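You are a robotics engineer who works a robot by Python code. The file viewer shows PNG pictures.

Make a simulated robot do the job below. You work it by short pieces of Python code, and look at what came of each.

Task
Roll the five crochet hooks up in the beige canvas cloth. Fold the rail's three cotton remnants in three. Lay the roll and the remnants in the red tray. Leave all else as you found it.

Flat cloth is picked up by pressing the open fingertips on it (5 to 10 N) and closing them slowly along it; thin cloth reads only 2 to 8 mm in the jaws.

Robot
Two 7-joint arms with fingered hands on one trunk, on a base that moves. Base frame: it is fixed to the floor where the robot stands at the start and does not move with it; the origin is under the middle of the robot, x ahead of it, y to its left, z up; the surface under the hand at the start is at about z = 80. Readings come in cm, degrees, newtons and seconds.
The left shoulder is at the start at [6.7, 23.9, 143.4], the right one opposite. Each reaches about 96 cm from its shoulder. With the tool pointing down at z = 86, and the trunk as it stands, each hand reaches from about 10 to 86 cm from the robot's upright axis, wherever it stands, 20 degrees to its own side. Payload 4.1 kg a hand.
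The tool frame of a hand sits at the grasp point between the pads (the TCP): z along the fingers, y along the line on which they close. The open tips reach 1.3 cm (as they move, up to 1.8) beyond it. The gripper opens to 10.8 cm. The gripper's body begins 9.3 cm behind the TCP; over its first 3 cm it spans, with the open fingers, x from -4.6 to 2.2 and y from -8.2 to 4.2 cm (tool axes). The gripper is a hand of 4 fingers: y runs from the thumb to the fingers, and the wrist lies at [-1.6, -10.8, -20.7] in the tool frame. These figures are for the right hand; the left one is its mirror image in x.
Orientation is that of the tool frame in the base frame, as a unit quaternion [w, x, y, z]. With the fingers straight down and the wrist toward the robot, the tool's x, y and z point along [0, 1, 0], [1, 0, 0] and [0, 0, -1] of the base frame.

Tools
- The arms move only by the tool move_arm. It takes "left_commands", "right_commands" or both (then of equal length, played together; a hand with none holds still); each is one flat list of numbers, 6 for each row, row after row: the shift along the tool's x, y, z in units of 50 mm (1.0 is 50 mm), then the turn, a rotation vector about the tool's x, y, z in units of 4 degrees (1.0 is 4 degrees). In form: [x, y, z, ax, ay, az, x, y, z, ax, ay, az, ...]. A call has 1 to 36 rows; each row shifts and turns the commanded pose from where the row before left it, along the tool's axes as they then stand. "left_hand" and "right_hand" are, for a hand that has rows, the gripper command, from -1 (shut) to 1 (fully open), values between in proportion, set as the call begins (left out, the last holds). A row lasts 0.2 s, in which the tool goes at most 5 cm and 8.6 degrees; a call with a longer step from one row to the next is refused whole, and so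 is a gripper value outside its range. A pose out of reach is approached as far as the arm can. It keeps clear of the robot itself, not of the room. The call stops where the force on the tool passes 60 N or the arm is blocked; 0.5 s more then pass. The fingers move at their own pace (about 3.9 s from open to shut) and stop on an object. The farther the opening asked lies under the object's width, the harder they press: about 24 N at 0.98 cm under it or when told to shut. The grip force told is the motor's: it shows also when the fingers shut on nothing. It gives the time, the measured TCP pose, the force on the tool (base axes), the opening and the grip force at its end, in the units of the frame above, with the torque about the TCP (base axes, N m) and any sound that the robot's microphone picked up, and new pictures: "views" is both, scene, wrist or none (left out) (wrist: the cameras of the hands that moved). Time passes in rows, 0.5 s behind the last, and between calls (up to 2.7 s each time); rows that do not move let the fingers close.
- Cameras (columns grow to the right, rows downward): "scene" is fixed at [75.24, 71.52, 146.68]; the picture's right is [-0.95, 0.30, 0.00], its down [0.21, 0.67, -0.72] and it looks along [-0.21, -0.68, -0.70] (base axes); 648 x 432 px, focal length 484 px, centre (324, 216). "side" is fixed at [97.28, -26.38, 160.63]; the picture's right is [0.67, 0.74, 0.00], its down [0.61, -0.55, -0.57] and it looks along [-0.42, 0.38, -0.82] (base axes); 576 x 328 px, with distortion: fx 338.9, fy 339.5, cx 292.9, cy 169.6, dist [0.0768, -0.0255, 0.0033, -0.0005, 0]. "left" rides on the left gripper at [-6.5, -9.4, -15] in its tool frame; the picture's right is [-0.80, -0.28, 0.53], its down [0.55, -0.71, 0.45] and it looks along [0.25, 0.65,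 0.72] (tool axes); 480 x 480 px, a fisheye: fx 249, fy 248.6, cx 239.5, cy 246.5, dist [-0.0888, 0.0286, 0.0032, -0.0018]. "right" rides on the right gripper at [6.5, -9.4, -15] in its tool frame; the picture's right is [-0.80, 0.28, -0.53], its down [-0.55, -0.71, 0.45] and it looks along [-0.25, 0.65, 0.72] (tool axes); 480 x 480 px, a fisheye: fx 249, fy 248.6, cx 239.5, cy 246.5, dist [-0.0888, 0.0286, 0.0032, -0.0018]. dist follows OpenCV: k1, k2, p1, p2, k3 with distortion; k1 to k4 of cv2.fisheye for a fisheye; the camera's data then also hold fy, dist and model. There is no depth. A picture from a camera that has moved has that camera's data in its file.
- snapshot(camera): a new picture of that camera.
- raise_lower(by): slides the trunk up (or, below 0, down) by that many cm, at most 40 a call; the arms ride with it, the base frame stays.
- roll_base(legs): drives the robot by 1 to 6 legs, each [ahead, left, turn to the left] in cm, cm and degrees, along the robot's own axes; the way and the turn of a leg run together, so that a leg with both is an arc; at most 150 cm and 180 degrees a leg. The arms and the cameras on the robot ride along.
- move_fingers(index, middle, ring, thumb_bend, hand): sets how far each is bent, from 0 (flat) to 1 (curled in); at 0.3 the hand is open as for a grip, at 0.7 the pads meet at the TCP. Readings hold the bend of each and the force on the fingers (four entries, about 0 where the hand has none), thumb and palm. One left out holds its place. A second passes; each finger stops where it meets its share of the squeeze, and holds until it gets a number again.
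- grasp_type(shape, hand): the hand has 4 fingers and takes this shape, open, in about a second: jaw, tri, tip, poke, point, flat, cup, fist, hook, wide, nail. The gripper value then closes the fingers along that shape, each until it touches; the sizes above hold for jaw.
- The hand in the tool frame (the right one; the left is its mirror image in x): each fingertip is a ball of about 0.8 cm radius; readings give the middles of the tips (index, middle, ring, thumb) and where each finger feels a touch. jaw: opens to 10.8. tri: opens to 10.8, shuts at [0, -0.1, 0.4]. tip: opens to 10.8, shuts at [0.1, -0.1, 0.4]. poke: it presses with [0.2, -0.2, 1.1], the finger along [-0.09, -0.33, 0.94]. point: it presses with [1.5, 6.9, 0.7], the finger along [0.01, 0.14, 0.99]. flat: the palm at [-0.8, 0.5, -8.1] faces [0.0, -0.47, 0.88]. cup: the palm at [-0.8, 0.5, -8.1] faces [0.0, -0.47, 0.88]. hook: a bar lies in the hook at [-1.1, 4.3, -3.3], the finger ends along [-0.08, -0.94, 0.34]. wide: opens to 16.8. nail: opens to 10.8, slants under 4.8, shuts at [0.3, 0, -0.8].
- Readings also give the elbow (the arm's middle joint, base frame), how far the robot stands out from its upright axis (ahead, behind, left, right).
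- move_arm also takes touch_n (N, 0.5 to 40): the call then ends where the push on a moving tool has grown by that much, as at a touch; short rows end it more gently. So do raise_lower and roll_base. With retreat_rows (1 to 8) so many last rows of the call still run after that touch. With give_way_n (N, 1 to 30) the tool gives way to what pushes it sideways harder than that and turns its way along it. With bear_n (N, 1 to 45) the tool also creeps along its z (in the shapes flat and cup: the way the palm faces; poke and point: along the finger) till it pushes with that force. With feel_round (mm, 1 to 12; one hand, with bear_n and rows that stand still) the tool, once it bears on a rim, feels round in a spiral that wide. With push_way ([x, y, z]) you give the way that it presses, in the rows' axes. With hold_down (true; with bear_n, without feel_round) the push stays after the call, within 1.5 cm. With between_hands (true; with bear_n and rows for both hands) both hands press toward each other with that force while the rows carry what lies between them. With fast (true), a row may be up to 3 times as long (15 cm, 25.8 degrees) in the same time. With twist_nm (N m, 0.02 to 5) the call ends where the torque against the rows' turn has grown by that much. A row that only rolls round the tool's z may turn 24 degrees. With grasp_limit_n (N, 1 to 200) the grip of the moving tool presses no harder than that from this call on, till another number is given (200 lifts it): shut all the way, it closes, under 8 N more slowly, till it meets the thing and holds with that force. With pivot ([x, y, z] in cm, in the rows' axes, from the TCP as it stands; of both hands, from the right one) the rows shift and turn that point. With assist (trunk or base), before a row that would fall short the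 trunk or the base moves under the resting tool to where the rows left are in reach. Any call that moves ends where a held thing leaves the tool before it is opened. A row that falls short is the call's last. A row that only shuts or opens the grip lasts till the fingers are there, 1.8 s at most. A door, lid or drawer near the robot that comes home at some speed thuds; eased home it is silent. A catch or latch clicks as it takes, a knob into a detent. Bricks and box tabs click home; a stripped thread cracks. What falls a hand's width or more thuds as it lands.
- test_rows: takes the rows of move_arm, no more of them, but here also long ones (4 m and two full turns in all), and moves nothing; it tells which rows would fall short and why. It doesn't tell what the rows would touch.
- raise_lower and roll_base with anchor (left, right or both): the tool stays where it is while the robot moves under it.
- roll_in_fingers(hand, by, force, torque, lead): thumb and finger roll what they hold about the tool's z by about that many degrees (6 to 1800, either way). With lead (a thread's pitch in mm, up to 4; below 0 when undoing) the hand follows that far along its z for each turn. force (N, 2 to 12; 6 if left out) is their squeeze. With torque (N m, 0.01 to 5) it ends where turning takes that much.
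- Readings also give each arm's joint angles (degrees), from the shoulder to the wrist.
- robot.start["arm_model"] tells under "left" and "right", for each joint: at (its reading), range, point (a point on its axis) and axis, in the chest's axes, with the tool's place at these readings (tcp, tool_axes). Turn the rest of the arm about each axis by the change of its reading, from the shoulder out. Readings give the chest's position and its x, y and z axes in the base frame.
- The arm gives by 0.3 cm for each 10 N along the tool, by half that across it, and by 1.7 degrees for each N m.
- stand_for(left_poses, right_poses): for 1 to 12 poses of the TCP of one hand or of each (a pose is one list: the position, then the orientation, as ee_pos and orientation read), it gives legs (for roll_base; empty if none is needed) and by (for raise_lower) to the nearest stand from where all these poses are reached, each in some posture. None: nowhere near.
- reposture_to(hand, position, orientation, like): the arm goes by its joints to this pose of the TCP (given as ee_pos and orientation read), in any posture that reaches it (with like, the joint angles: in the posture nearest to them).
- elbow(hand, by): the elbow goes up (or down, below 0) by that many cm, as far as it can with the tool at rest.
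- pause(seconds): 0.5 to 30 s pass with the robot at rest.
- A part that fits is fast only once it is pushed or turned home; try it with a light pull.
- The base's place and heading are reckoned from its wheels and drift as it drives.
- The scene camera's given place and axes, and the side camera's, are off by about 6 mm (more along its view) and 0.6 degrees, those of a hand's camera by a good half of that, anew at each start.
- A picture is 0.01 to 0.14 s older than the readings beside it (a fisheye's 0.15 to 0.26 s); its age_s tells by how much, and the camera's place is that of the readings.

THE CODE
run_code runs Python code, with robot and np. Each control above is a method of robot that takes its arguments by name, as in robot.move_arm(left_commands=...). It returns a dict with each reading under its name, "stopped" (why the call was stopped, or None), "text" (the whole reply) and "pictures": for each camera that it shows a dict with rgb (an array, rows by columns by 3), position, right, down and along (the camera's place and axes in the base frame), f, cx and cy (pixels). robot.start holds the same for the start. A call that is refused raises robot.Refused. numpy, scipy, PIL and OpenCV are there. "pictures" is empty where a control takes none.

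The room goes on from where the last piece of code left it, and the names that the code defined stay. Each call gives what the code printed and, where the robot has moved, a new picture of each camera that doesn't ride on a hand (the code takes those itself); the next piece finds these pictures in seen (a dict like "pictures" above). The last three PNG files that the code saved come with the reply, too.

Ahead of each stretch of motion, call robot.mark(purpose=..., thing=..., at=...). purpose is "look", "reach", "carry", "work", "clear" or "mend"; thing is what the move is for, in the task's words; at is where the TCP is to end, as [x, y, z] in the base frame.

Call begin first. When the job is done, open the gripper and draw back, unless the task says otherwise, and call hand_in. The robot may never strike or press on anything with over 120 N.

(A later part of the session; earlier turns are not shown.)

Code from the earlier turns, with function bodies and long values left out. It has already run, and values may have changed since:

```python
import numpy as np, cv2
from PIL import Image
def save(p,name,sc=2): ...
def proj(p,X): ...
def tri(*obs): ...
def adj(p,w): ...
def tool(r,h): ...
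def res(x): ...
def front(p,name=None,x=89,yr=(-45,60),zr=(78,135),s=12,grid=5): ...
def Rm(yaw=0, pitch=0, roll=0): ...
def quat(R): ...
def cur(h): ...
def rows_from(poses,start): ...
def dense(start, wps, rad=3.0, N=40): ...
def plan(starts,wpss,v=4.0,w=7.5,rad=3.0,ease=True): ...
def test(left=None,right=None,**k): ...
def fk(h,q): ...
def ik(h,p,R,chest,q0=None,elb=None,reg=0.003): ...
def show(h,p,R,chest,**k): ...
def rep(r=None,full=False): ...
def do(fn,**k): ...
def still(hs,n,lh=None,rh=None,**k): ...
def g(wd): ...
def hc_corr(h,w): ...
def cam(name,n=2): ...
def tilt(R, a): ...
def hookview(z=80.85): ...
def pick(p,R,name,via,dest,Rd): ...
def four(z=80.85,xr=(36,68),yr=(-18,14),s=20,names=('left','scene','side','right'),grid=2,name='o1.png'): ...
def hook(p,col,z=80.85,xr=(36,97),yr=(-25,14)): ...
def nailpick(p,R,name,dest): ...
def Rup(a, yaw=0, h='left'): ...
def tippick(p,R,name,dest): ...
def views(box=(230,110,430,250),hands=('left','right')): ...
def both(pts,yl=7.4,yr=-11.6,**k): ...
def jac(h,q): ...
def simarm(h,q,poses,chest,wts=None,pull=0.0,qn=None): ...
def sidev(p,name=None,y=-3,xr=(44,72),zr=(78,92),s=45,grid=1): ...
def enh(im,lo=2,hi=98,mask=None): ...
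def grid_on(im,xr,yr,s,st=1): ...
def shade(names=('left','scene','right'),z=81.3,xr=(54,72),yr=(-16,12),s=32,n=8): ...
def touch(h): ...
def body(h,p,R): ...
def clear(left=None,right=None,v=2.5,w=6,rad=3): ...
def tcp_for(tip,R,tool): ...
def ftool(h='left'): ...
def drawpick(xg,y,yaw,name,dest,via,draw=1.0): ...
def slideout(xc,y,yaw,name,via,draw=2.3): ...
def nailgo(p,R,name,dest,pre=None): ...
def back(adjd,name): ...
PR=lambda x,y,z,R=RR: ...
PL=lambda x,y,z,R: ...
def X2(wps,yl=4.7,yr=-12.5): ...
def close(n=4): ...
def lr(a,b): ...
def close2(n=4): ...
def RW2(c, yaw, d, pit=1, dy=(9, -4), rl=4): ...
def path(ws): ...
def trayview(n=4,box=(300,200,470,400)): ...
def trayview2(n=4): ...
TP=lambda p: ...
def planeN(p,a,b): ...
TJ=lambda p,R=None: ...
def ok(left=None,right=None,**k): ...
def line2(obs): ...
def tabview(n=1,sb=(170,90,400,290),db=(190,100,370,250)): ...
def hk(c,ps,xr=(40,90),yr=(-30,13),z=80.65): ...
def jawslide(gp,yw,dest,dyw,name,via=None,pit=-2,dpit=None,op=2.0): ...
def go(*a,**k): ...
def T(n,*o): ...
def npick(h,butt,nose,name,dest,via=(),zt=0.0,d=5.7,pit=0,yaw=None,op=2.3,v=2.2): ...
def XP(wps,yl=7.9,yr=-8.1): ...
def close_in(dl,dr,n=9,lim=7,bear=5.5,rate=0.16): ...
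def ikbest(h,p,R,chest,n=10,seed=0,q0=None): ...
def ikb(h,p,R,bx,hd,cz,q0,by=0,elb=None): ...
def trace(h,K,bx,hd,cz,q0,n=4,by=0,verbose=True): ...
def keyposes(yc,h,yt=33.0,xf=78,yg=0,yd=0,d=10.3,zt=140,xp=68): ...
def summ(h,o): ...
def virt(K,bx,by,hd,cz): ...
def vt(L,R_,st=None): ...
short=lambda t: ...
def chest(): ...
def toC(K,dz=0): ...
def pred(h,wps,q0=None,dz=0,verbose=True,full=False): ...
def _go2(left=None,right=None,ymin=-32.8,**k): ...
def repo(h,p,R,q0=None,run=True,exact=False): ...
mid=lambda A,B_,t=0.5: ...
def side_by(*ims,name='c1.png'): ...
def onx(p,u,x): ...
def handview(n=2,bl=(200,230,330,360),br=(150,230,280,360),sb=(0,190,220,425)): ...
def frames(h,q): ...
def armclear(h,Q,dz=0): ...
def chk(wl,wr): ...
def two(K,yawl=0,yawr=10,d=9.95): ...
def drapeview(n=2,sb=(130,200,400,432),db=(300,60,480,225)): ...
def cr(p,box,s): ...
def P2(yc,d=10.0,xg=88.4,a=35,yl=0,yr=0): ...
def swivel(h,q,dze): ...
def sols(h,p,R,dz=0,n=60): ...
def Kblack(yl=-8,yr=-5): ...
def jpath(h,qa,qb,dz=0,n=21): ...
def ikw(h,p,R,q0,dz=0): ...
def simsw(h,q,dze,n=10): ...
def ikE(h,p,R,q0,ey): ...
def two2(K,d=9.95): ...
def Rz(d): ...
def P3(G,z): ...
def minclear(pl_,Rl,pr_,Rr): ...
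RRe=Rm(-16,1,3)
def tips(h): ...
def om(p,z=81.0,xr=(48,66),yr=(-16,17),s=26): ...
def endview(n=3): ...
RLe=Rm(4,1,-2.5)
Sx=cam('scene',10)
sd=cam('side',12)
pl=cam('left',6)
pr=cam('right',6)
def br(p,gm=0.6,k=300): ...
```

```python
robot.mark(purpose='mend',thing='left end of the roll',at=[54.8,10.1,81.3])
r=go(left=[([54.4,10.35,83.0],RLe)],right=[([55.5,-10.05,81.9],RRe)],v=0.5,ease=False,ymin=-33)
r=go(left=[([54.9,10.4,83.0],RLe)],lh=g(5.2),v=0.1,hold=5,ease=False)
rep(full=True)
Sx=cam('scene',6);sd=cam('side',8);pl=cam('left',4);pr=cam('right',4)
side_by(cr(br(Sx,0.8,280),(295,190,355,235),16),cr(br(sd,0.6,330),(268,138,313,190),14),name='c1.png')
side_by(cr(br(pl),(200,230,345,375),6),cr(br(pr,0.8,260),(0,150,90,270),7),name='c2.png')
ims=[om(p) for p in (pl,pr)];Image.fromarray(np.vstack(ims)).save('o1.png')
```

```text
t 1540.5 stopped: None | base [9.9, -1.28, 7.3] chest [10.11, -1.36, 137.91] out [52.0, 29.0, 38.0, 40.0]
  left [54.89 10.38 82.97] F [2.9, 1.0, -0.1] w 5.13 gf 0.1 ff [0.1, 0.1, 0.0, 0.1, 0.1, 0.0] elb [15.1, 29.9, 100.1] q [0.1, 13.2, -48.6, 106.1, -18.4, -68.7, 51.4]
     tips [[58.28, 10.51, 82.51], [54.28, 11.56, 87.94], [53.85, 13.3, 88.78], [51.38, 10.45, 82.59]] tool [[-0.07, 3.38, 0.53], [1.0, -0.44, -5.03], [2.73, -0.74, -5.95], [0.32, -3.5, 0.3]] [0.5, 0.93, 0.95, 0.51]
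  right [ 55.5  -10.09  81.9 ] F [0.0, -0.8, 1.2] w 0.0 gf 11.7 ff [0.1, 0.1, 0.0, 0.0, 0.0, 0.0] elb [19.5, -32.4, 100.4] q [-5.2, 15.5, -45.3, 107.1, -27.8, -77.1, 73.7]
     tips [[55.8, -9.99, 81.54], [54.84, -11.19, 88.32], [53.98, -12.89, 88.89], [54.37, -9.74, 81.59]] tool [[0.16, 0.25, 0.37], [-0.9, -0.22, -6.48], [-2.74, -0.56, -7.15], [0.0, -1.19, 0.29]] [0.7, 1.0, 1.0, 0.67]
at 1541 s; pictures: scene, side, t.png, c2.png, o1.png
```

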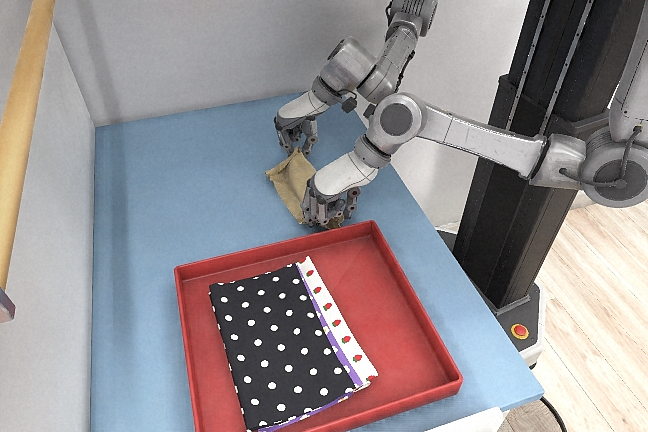

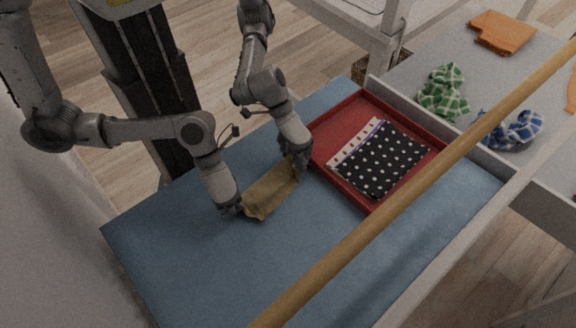

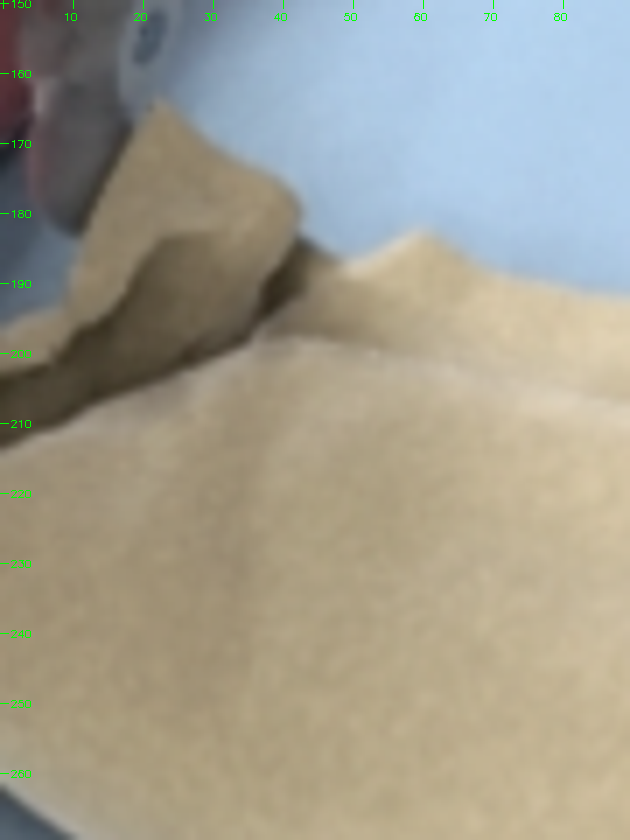

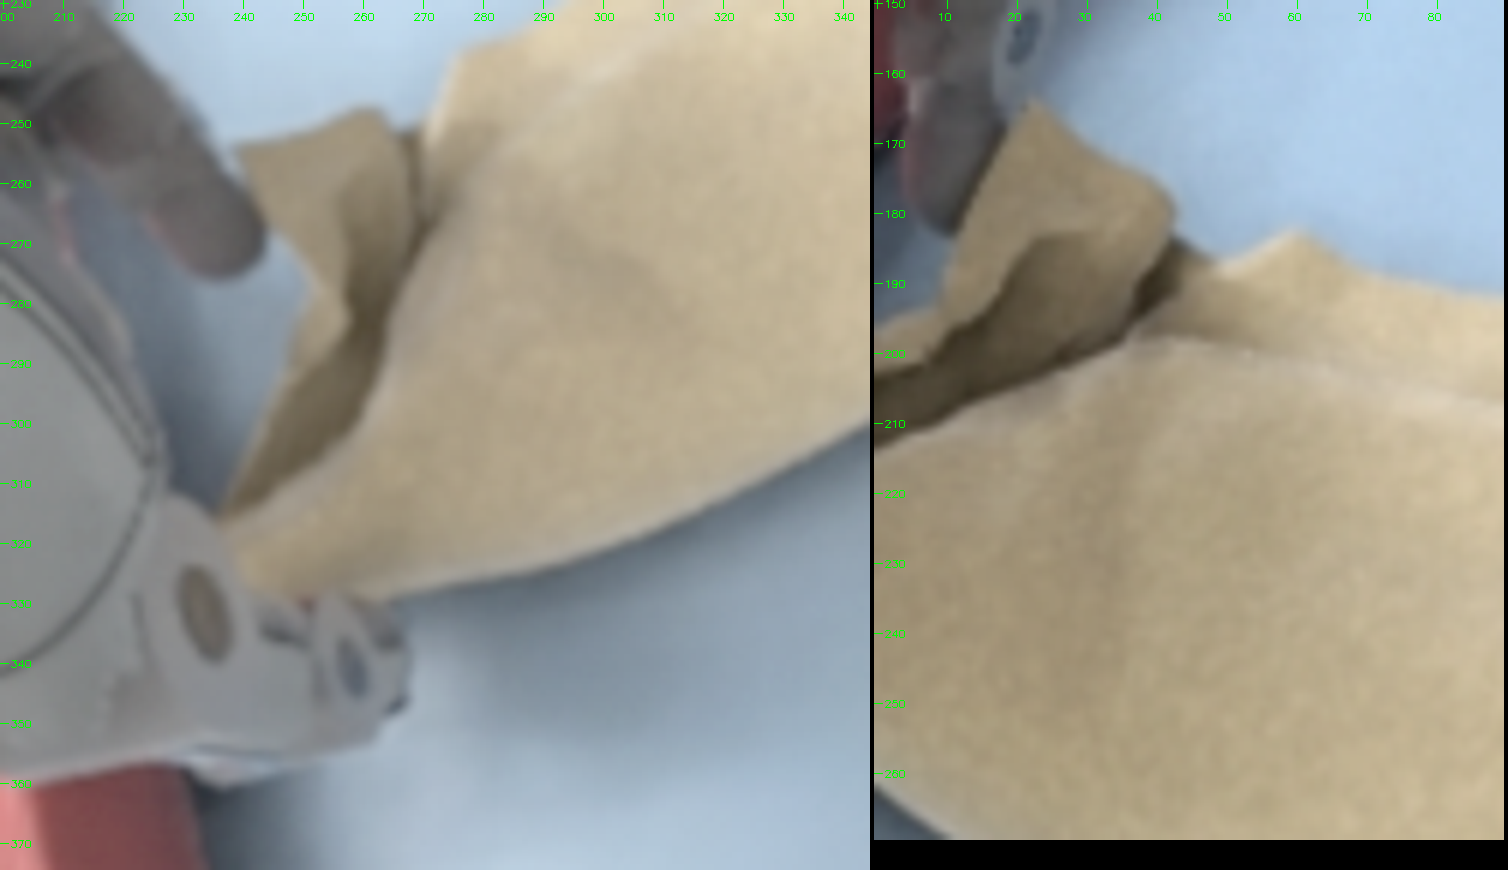

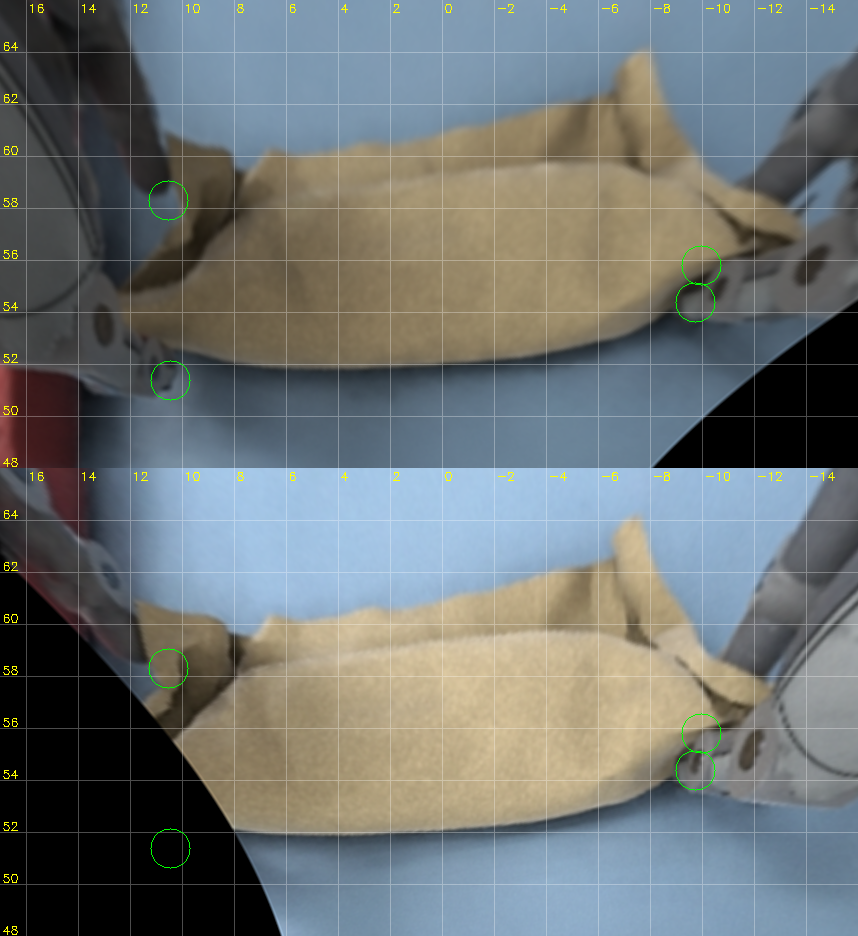

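View /workdir/runs/start0/c1.png

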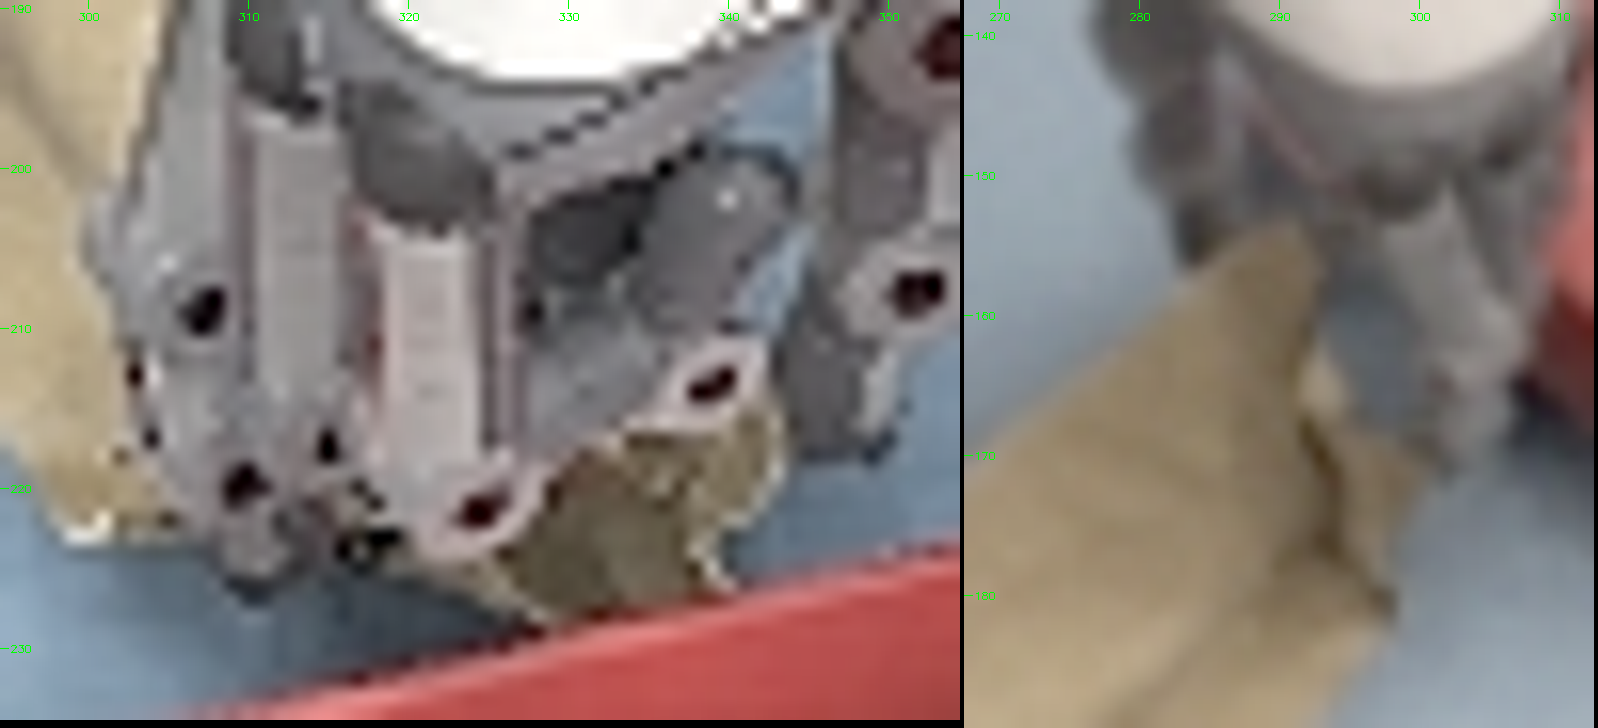

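```python
RLe=Rm(3,1,-2)
r=go(left=[([54.75,10.1,81.35],RLe)],v=0.45,ease=False,touch_n=7)
r=still(['left'],3,bear_n=4);rep(full=True);touch('left')
r=still(['left'],12,lh=-1,grasp_limit_n=7,bear_n=4);rep(full=True);touch('left')
r=still(['left'],3,lh=-1,grasp_limit_n=14);rep(full=True);touch('left')
Sx=cam('scene',6);sd=cam('side',8);pl=cam('left',4);pr=cam('right',4)
side_by(cr(br(Sx,0.8,280),(295,190,355,235),14),cr(br(pl),(200,230,345,375),5),name='c1.png')
```

```text
> left_touch: [-, -, -, [0.0, -3.98, 1.31]]
   > left_touch: [-, -, -, [-0.08, -3.77, 1.27]]
t 1542.9 stopped: None | base [9.9, -1.28, 7.3] chest [10.07, -1.37, 137.91] out [51.0, 29.0, 37.0, 40.0]
  left [54.7  10.12 81.36] F [1.1, -0.6, 4.1] w 5.19 gf 0.0 ff [0.0, 0.1, 0.0, 0.0, 4.3, 0.1] elb [14.9, 29.7, 100.1] q [-0.2, 12.9, -49.0, 103.3, -19.2, -66.4, 51.8]
     tips [[58.09, 10.23, 80.88], [54.12, 11.27, 86.34], [53.71, 13.01, 87.2], [51.29, 10.22, 81.02]] tool [[-0.07, 3.38, 0.53], [1.0, -0.44, -5.03], [2.73, -0.74, -5.95], [0.31, -3.4, 0.28]] [0.5, 0.93, 0.95, 0.5]
  right [ 55.49 -10.1   81.9 ] F [0.0, -0.6, 1.2] w 0.0 gf 12.3 ff [0.0, 0.1, 0.1, 0.0, 0.0, 0.1] elb [19.5, -32.4, 100.4] q [-5.2, 15.5, -45.3, 107.0, -27.8, -77.1, 73.7]
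     tips [[55.79, -10.0, 81.54], [54.83, -11.2, 88.32], [53.97, -12.9, 88.89], [54.36, -9.75, 81.59]] tool [[0.16, 0.25, 0.37], [-0.9, -0.22, -6.48], [-2.74, -0.56, -7.15], [0.0, -1.19, 0.29]] [0.7, 1.0, 1.0, 0.67]
left touch [('thumb', [50.96, 9.78, 80.04])] [0.0, 0.1, 0.0, 0.0, 4.3, 0.1]
   > left_touch: [-, -, -, [-0.44, -1.48, 1.32]]
t 1548.2 stopped: None | base [9.9, -1.28, 7.3] chest [10.06, -1.38, 137.91] out [50.0, 29.0, 37.0, 40.0]
  left [54.67 10.04 81.43] F [0.5, 0.5, 4.1] w 0.0 gf 6.9 ff [0.0, 0.0, 0.0, 0.0, 3.5, 0.1] elb [15.0, 29.6, 100.1] q [-0.1, 12.7, -49.0, 103.4, -19.0, -66.9, 51.6]
     tips [[55.16, 9.79, 81.0], [54.34, 11.14, 87.74], [53.9, 12.93, 88.42], [53.64, 9.83, 81.05]] tool [[-0.26, 0.47, 0.44], [0.9, -0.2, -6.35], [2.69, -0.53, -7.09], [-0.14, -1.04, 0.37]] [0.69, 1.0, 1.0, 0.7]
  right [ 55.49 -10.1   81.9 ] F [0.1, -0.8, 0.8] w 0.0 gf 12.2 ff [0.0, 0.0, 0.1, 0.0, 0.1, 0.1] elb [19.5, -32.4, 100.4] q [-5.2, 15.5, -45.3, 107.0, -27.8, -77.1, 73.7]
     tips [[55.79, -10.0, 81.54], [54.83, -11.2, 88.32], [53.97, -12.9, 88.89], [54.36, -9.75, 81.59]] tool [[0.16, 0.25, 0.37], [-0.9, -0.22, -6.48], [-2.74, -0.56, -7.15], [0.0, -1.19, 0.29]] [0.7, 1.0, 1.0, 0.67]
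left touch [('thumb', [53.23, 9.47, 80.11])] [0.0, 0.0, 0.0, 0.0, 3.5, 0.1]
   > left_touch: [-, -, -, [-0.44, -1.51, 1.53]]
t 1549.3 stopped: None | base [9.9, -1.28, 7.3] chest [10.08, -1.38, 137.91] out [50.0, 29.0, 37.0, 40.0]
  left [54.71 10.04 81.43] F [1.4, 0.3, 4.0] w 0.0 gf 14.0 ff [0.0, 0.0, 0.0, 0.0, 3.3, 0.0] elb [15.0, 29.6, 100.1] q [-0.1, 12.7, -49.0, 103.4, -19.0, -66.8, 51.7]
     tips [[55.16, 9.74, 80.95], [54.38, 11.14, 87.74], [53.94, 12.93, 88.42], [53.68, 9.83, 81.05]] tool [[-0.31, 0.43, 0.5], [0.9, -0.2, -6.35], [2.69, -0.53, -7.09], [-0.14, -1.04, 0.37]] [0.69, 1.0, 1.0, 0.7]
  right [ 55.49 -10.1   81.9 ] F [-0.1, -0.8, 0.9] w 0.0 gf 11.9 ff [0.0, 0.0, 0.0, 0.0, 0.0, 0.0] elb [19.5, -32.4, 100.4] q [-5.2, 15.5, -45.3, 107.1, -27.8, -77.1, 73.7]
     tips [[55.79, -10.0, 81.54], [54.83, -11.2, 88.32], [53.97, -12.9, 88.89], [54.36, -9.75, 81.59]] tool [[0.16, 0.25, 0.37], [-0.9, -0.22, -6.48], [-2.74, -0.56, -7.15], [0.0, -1.19, 0.29]] [0.7, 1.0, 1.0, 0.67]
left touch [('thumb', [53.25, 9.46, 79.9])] [0.0, 0.0, 0.0, 0.0, 3.3, 0.0]
at 1549 s; pictures: scene, side, t.png, c1.png
```

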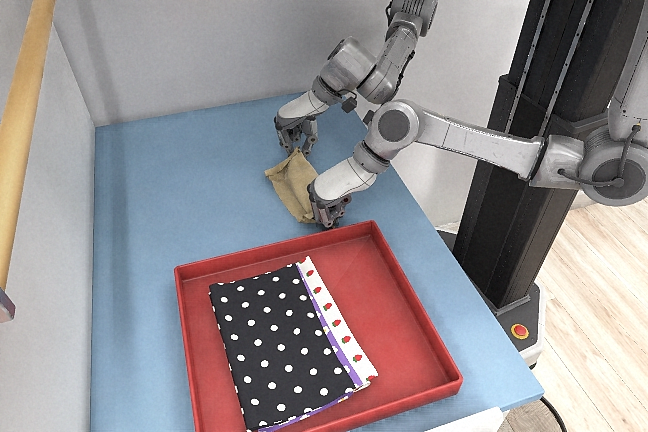

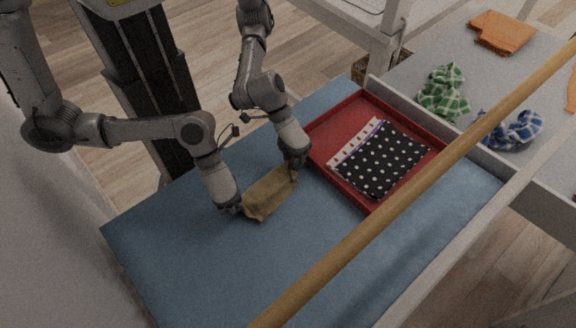

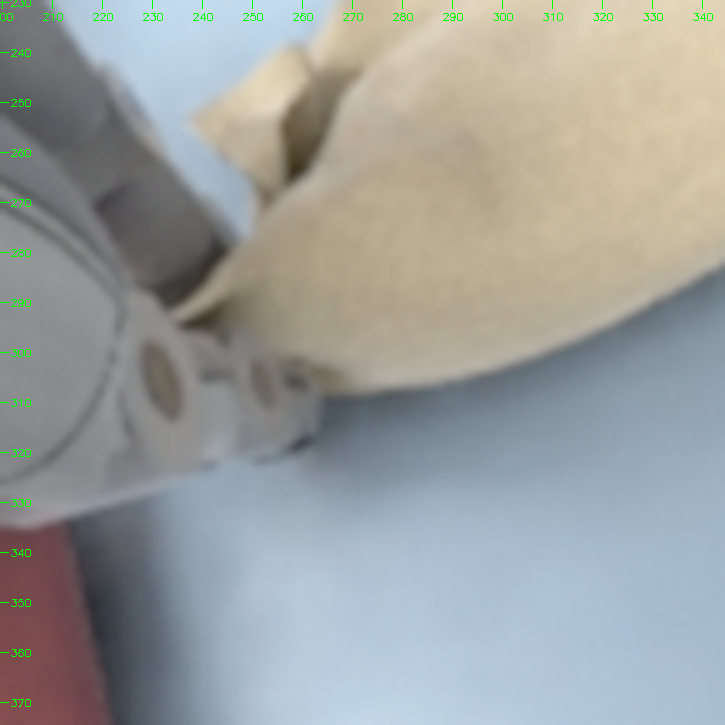

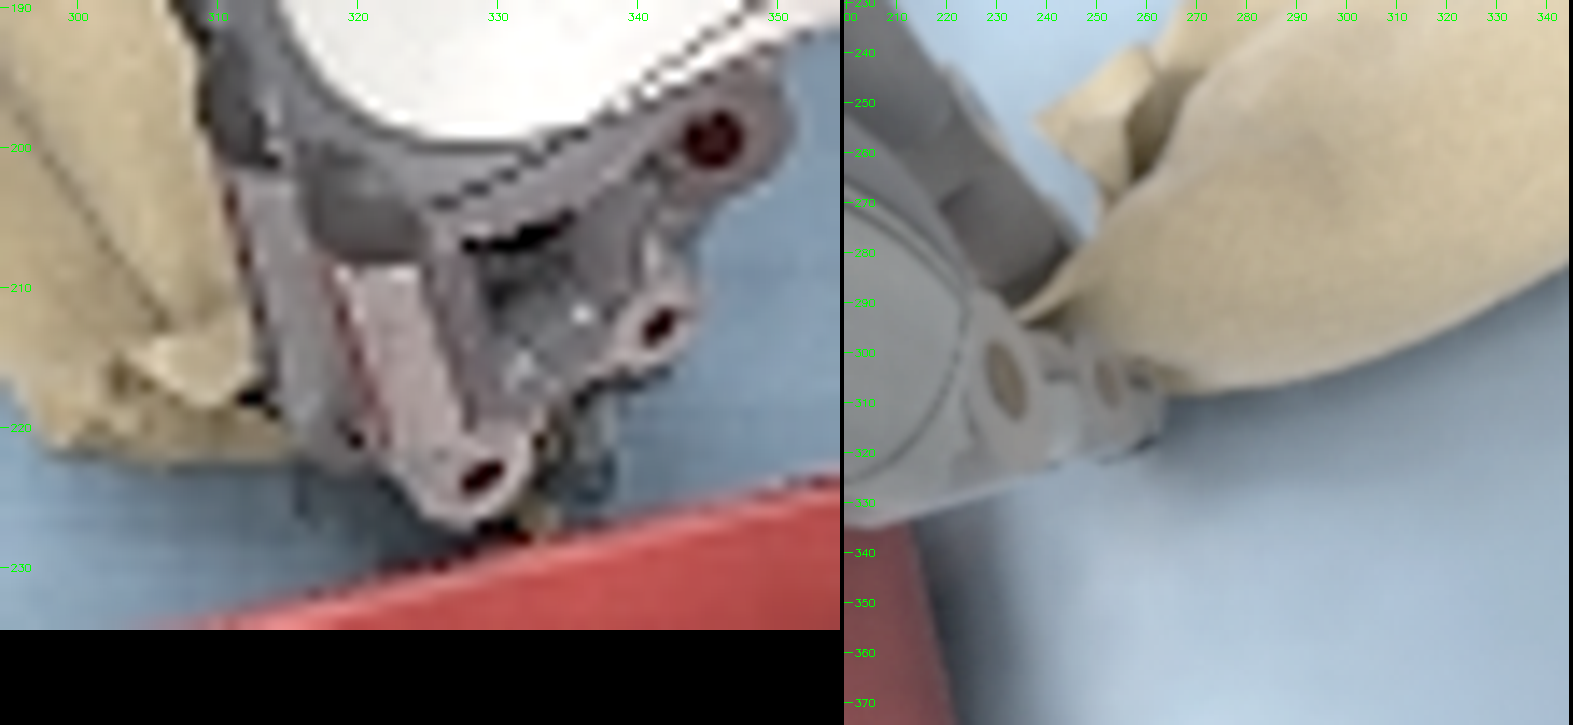

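```python
robot.mark(purpose='carry',thing='roll',at=[53.5,41,82.5])
r=go(left=[([54.7,10.05,84.4],RLe)],right=[([55.5,-10.0,84.4],RRe)],lh=-1,rh=-1,grasp_limit_n=14,v=0.35,ease=False,ymin=-33)
rep(full=True)
Sx=cam('scene',8);sd=cam('side',10);pl=cam('left',4);pr=cam('right',4)
side_by(cr(br(Sx,0.8,280),(262,130,358,235),9),cr(br(sd,0.6,330),(215,138,313,225),10),name='c1.png')
save(np.hstack([pl['rgb'][130:400],pr['rgb'][130:400]]),'l.png',2)
```

```text
t 1551.6 stopped: None | base [9.9, -1.28, 7.3] chest [10.13, -1.35, 137.96] out [50.0, 29.0, 38.0, 40.0]
  left [54.7  10.09 84.17] F [0.9, -0.3, 0.1] w 0.0 gf 14.0 ff [0.1, 0.0, 0.0, 0.1, 0.0, 0.0] elb [15.1, 29.8, 100.2] q [0.1, 13.0, -48.7, 108.0, -18.1, -70.6, 49.6]
     tips [[55.15, 9.78, 83.69], [54.33, 11.21, 90.48], [53.9, 13.01, 91.14], [53.68, 9.89, 83.79]] tool [[-0.31, 0.43, 0.5], [0.9, -0.2, -6.35], [2.69, -0.53, -7.09], [-0.14, -1.04, 0.37]] [0.69, 1.0, 1.0, 0.7]
  right [55.49 -9.94 84.46] F [1.3, -0.6, -1.7] w 0.0 gf 13.4 ff [0.0, 0.0, 0.0, 0.0, 0.0, 0.0] elb [19.9, -32.5, 100.5] q [-4.6, 15.8, -45.4, 111.3, -26.8, -81.0, 71.5]
     tips [[55.78, -9.84, 84.1], [54.85, -11.04, 90.88], [54.01, -12.75, 91.45], [54.33, -9.54, 84.1]] tool [[0.16, 0.25, 0.37], [-0.9, -0.22, -6.48], [-2.74, -0.56, -7.15], [0.05, -1.23, 0.35]] [0.7, 1.0, 1.0, 0.68]
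at 1554 s; pictures: scene, side, t.png, c1.png, l.png
```

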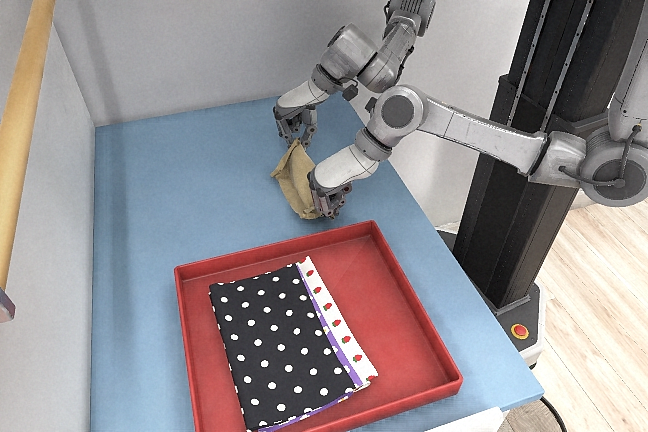

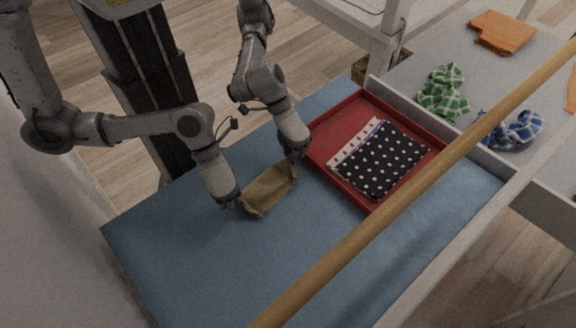

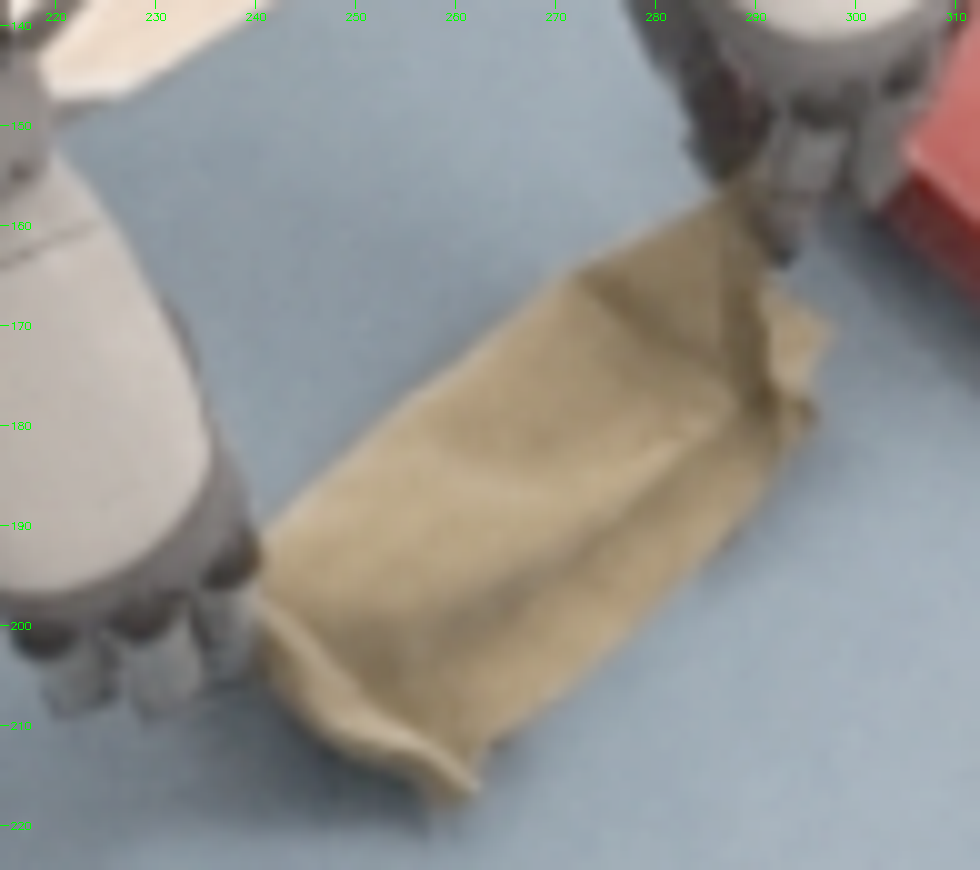

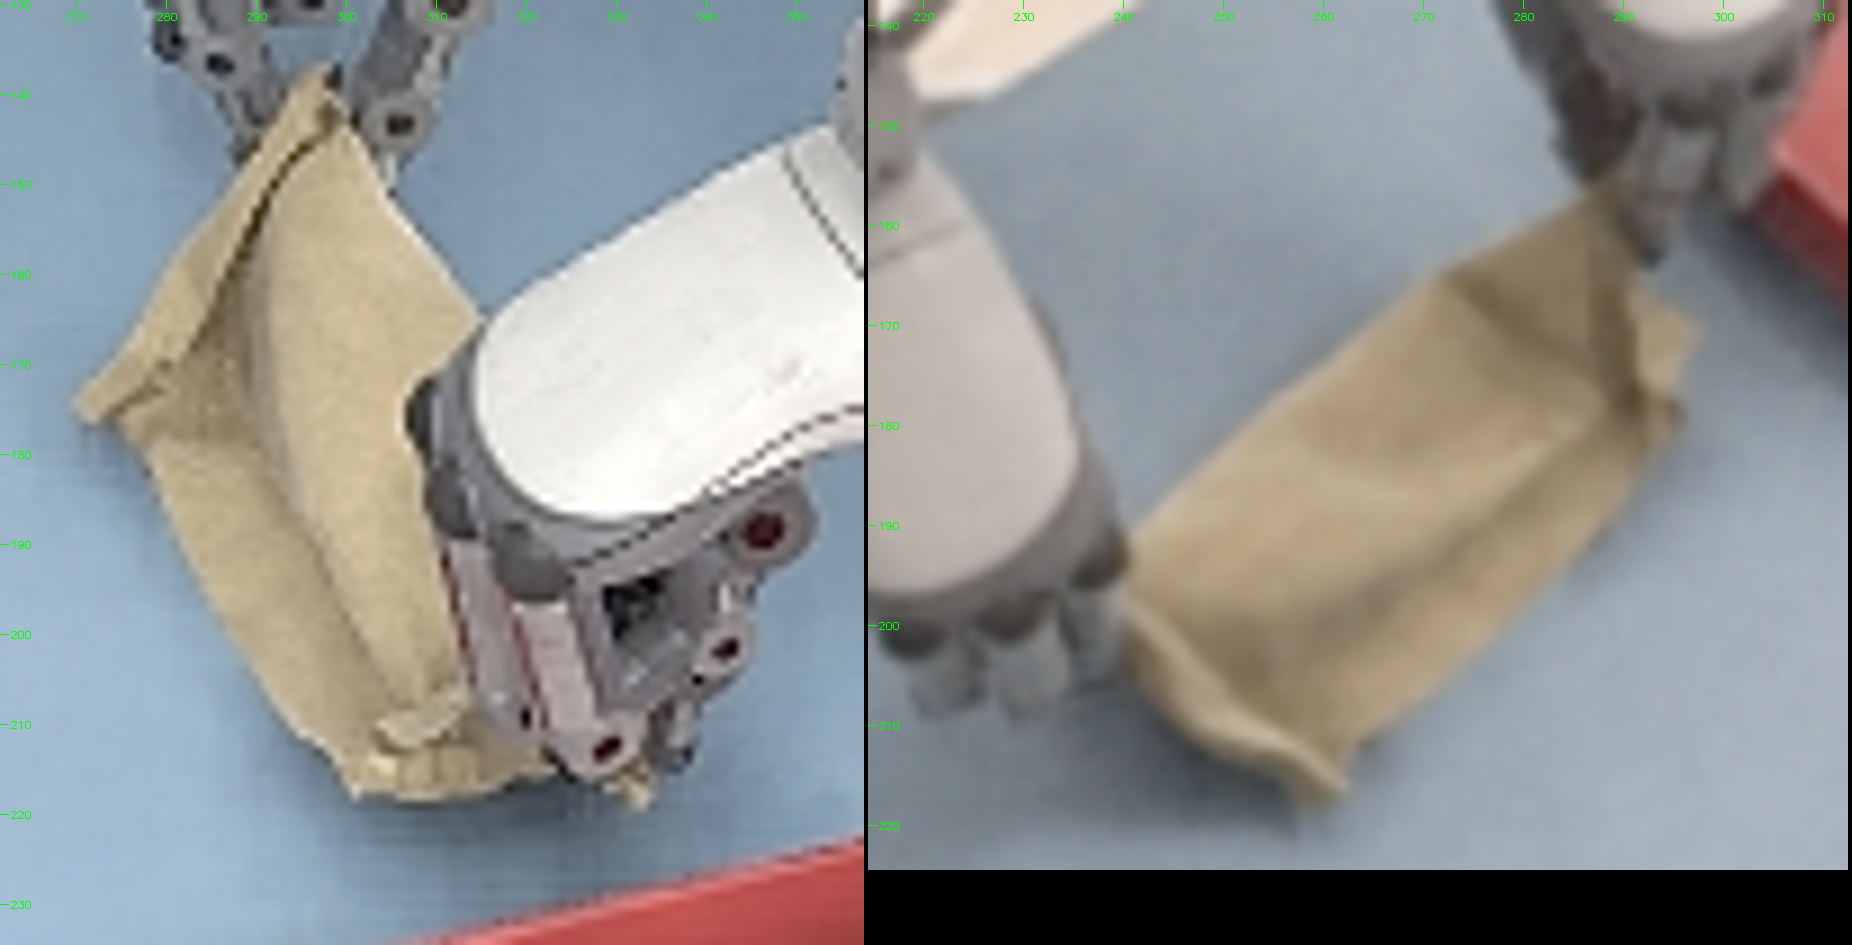

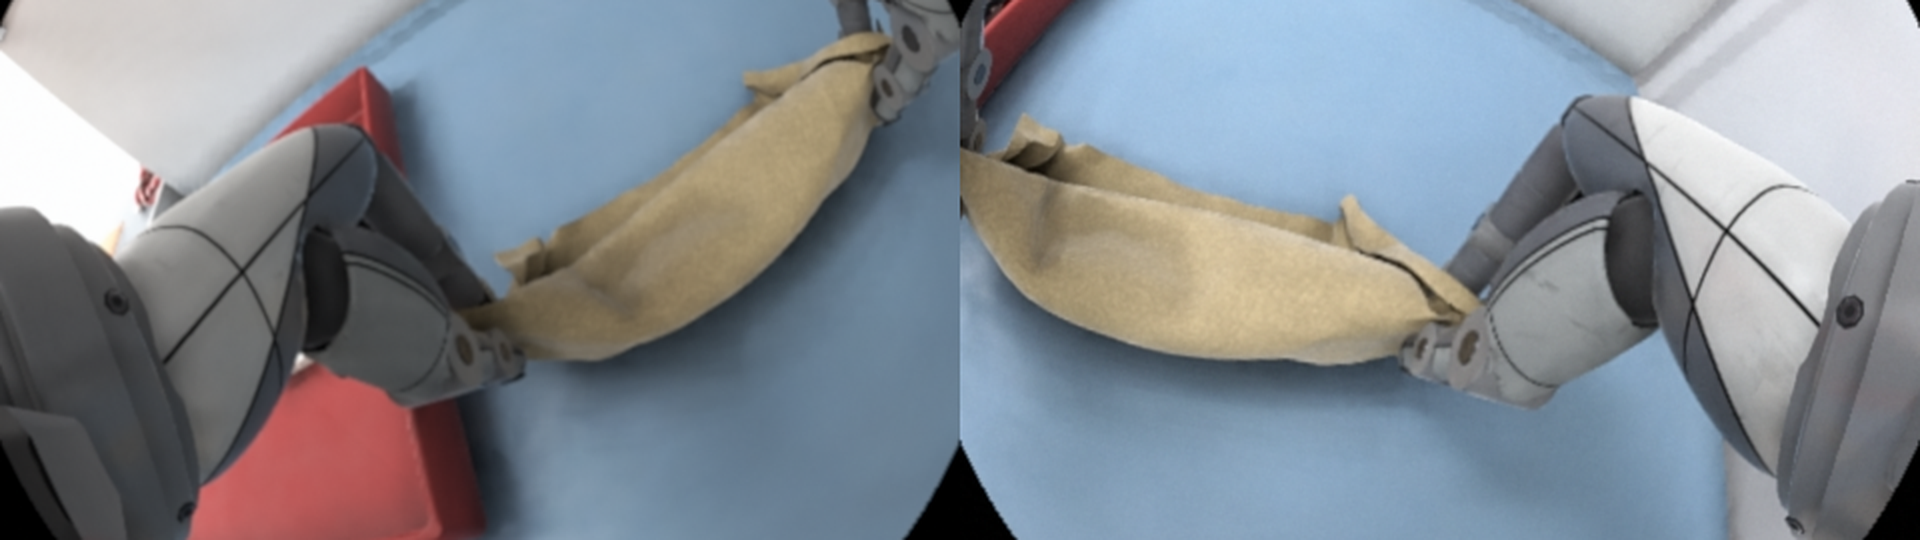

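```python
r=go(left=[([54.6,10.2,86],RLe),([54.2,11.6,88.3],RLe)],right=[([55.3,-9.9,86],RRe),([54.7,-8.5,88.3],Rm(-13,1,3))],v=0.5,rad=1,ymin=-33)
rep(full=True)
Sx=cam('scene',8);sd=cam('side',10);pl=cam('left',4);pr=cam('right',4)
side_by(cr(br(Sx,0.8,280),(262,115,358,225),9),cr(br(sd,0.6,330),(210,125,313,225),9),name='c1.png')
save(np.hstack([pl['rgb'][130:400],pr['rgb'][130:400]]),'l.png',2)
```

```text
t 1559.2 stopped: None | base [9.9, -1.28, 7.3] chest [10.12, -1.34, 137.96] out [50.0, 29.0, 38.0, 39.0]
  left [54.13 11.61 88.33] F [0.2, 0.3, -2.0] w 0.0 gf 14.6 ff [0.1, 0.0, 0.0, 0.1, 0.0, 0.1] elb [15.1, 30.6, 100.3] q [0.2, 14.2, -47.4, 116.0, -16.3, -77.3, 46.3]
     tips [[54.67, 11.38, 87.87], [53.75, 12.67, 94.65], [53.32, 14.46, 95.33], [53.23, 11.45, 87.94]] tool [[-0.24, 0.52, 0.48], [0.9, -0.2, -6.35], [2.69, -0.53, -7.09], [-0.11, -0.91, 0.37]] [0.67, 1.0, 1.0, 0.7]
  right [54.74 -8.45 88.23] F [1.8, -1.4, -3.4] w 0.0 gf 14.2 ff [0.0, 0.0, 0.0, 0.1, 0.1, 0.1] elb [20.3, -31.7, 100.3] q [-3.8, 14.7, -46.5, 117.1, -26.7, -86.4, 67.0]
     tips [[55.03, -8.33, 87.87], [54.14, -9.57, 94.65], [53.37, -11.31, 95.22], [53.56, -8.1, 87.86]] tool [[0.16, 0.25, 0.37], [-0.9, -0.22, -6.48], [-2.74, -0.56, -7.15], [0.05, -1.23, 0.35]] [0.7, 1.0, 1.0, 0.68]
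at 1561 s; pictures: scene, side, t.png, c1.png, l.png
```

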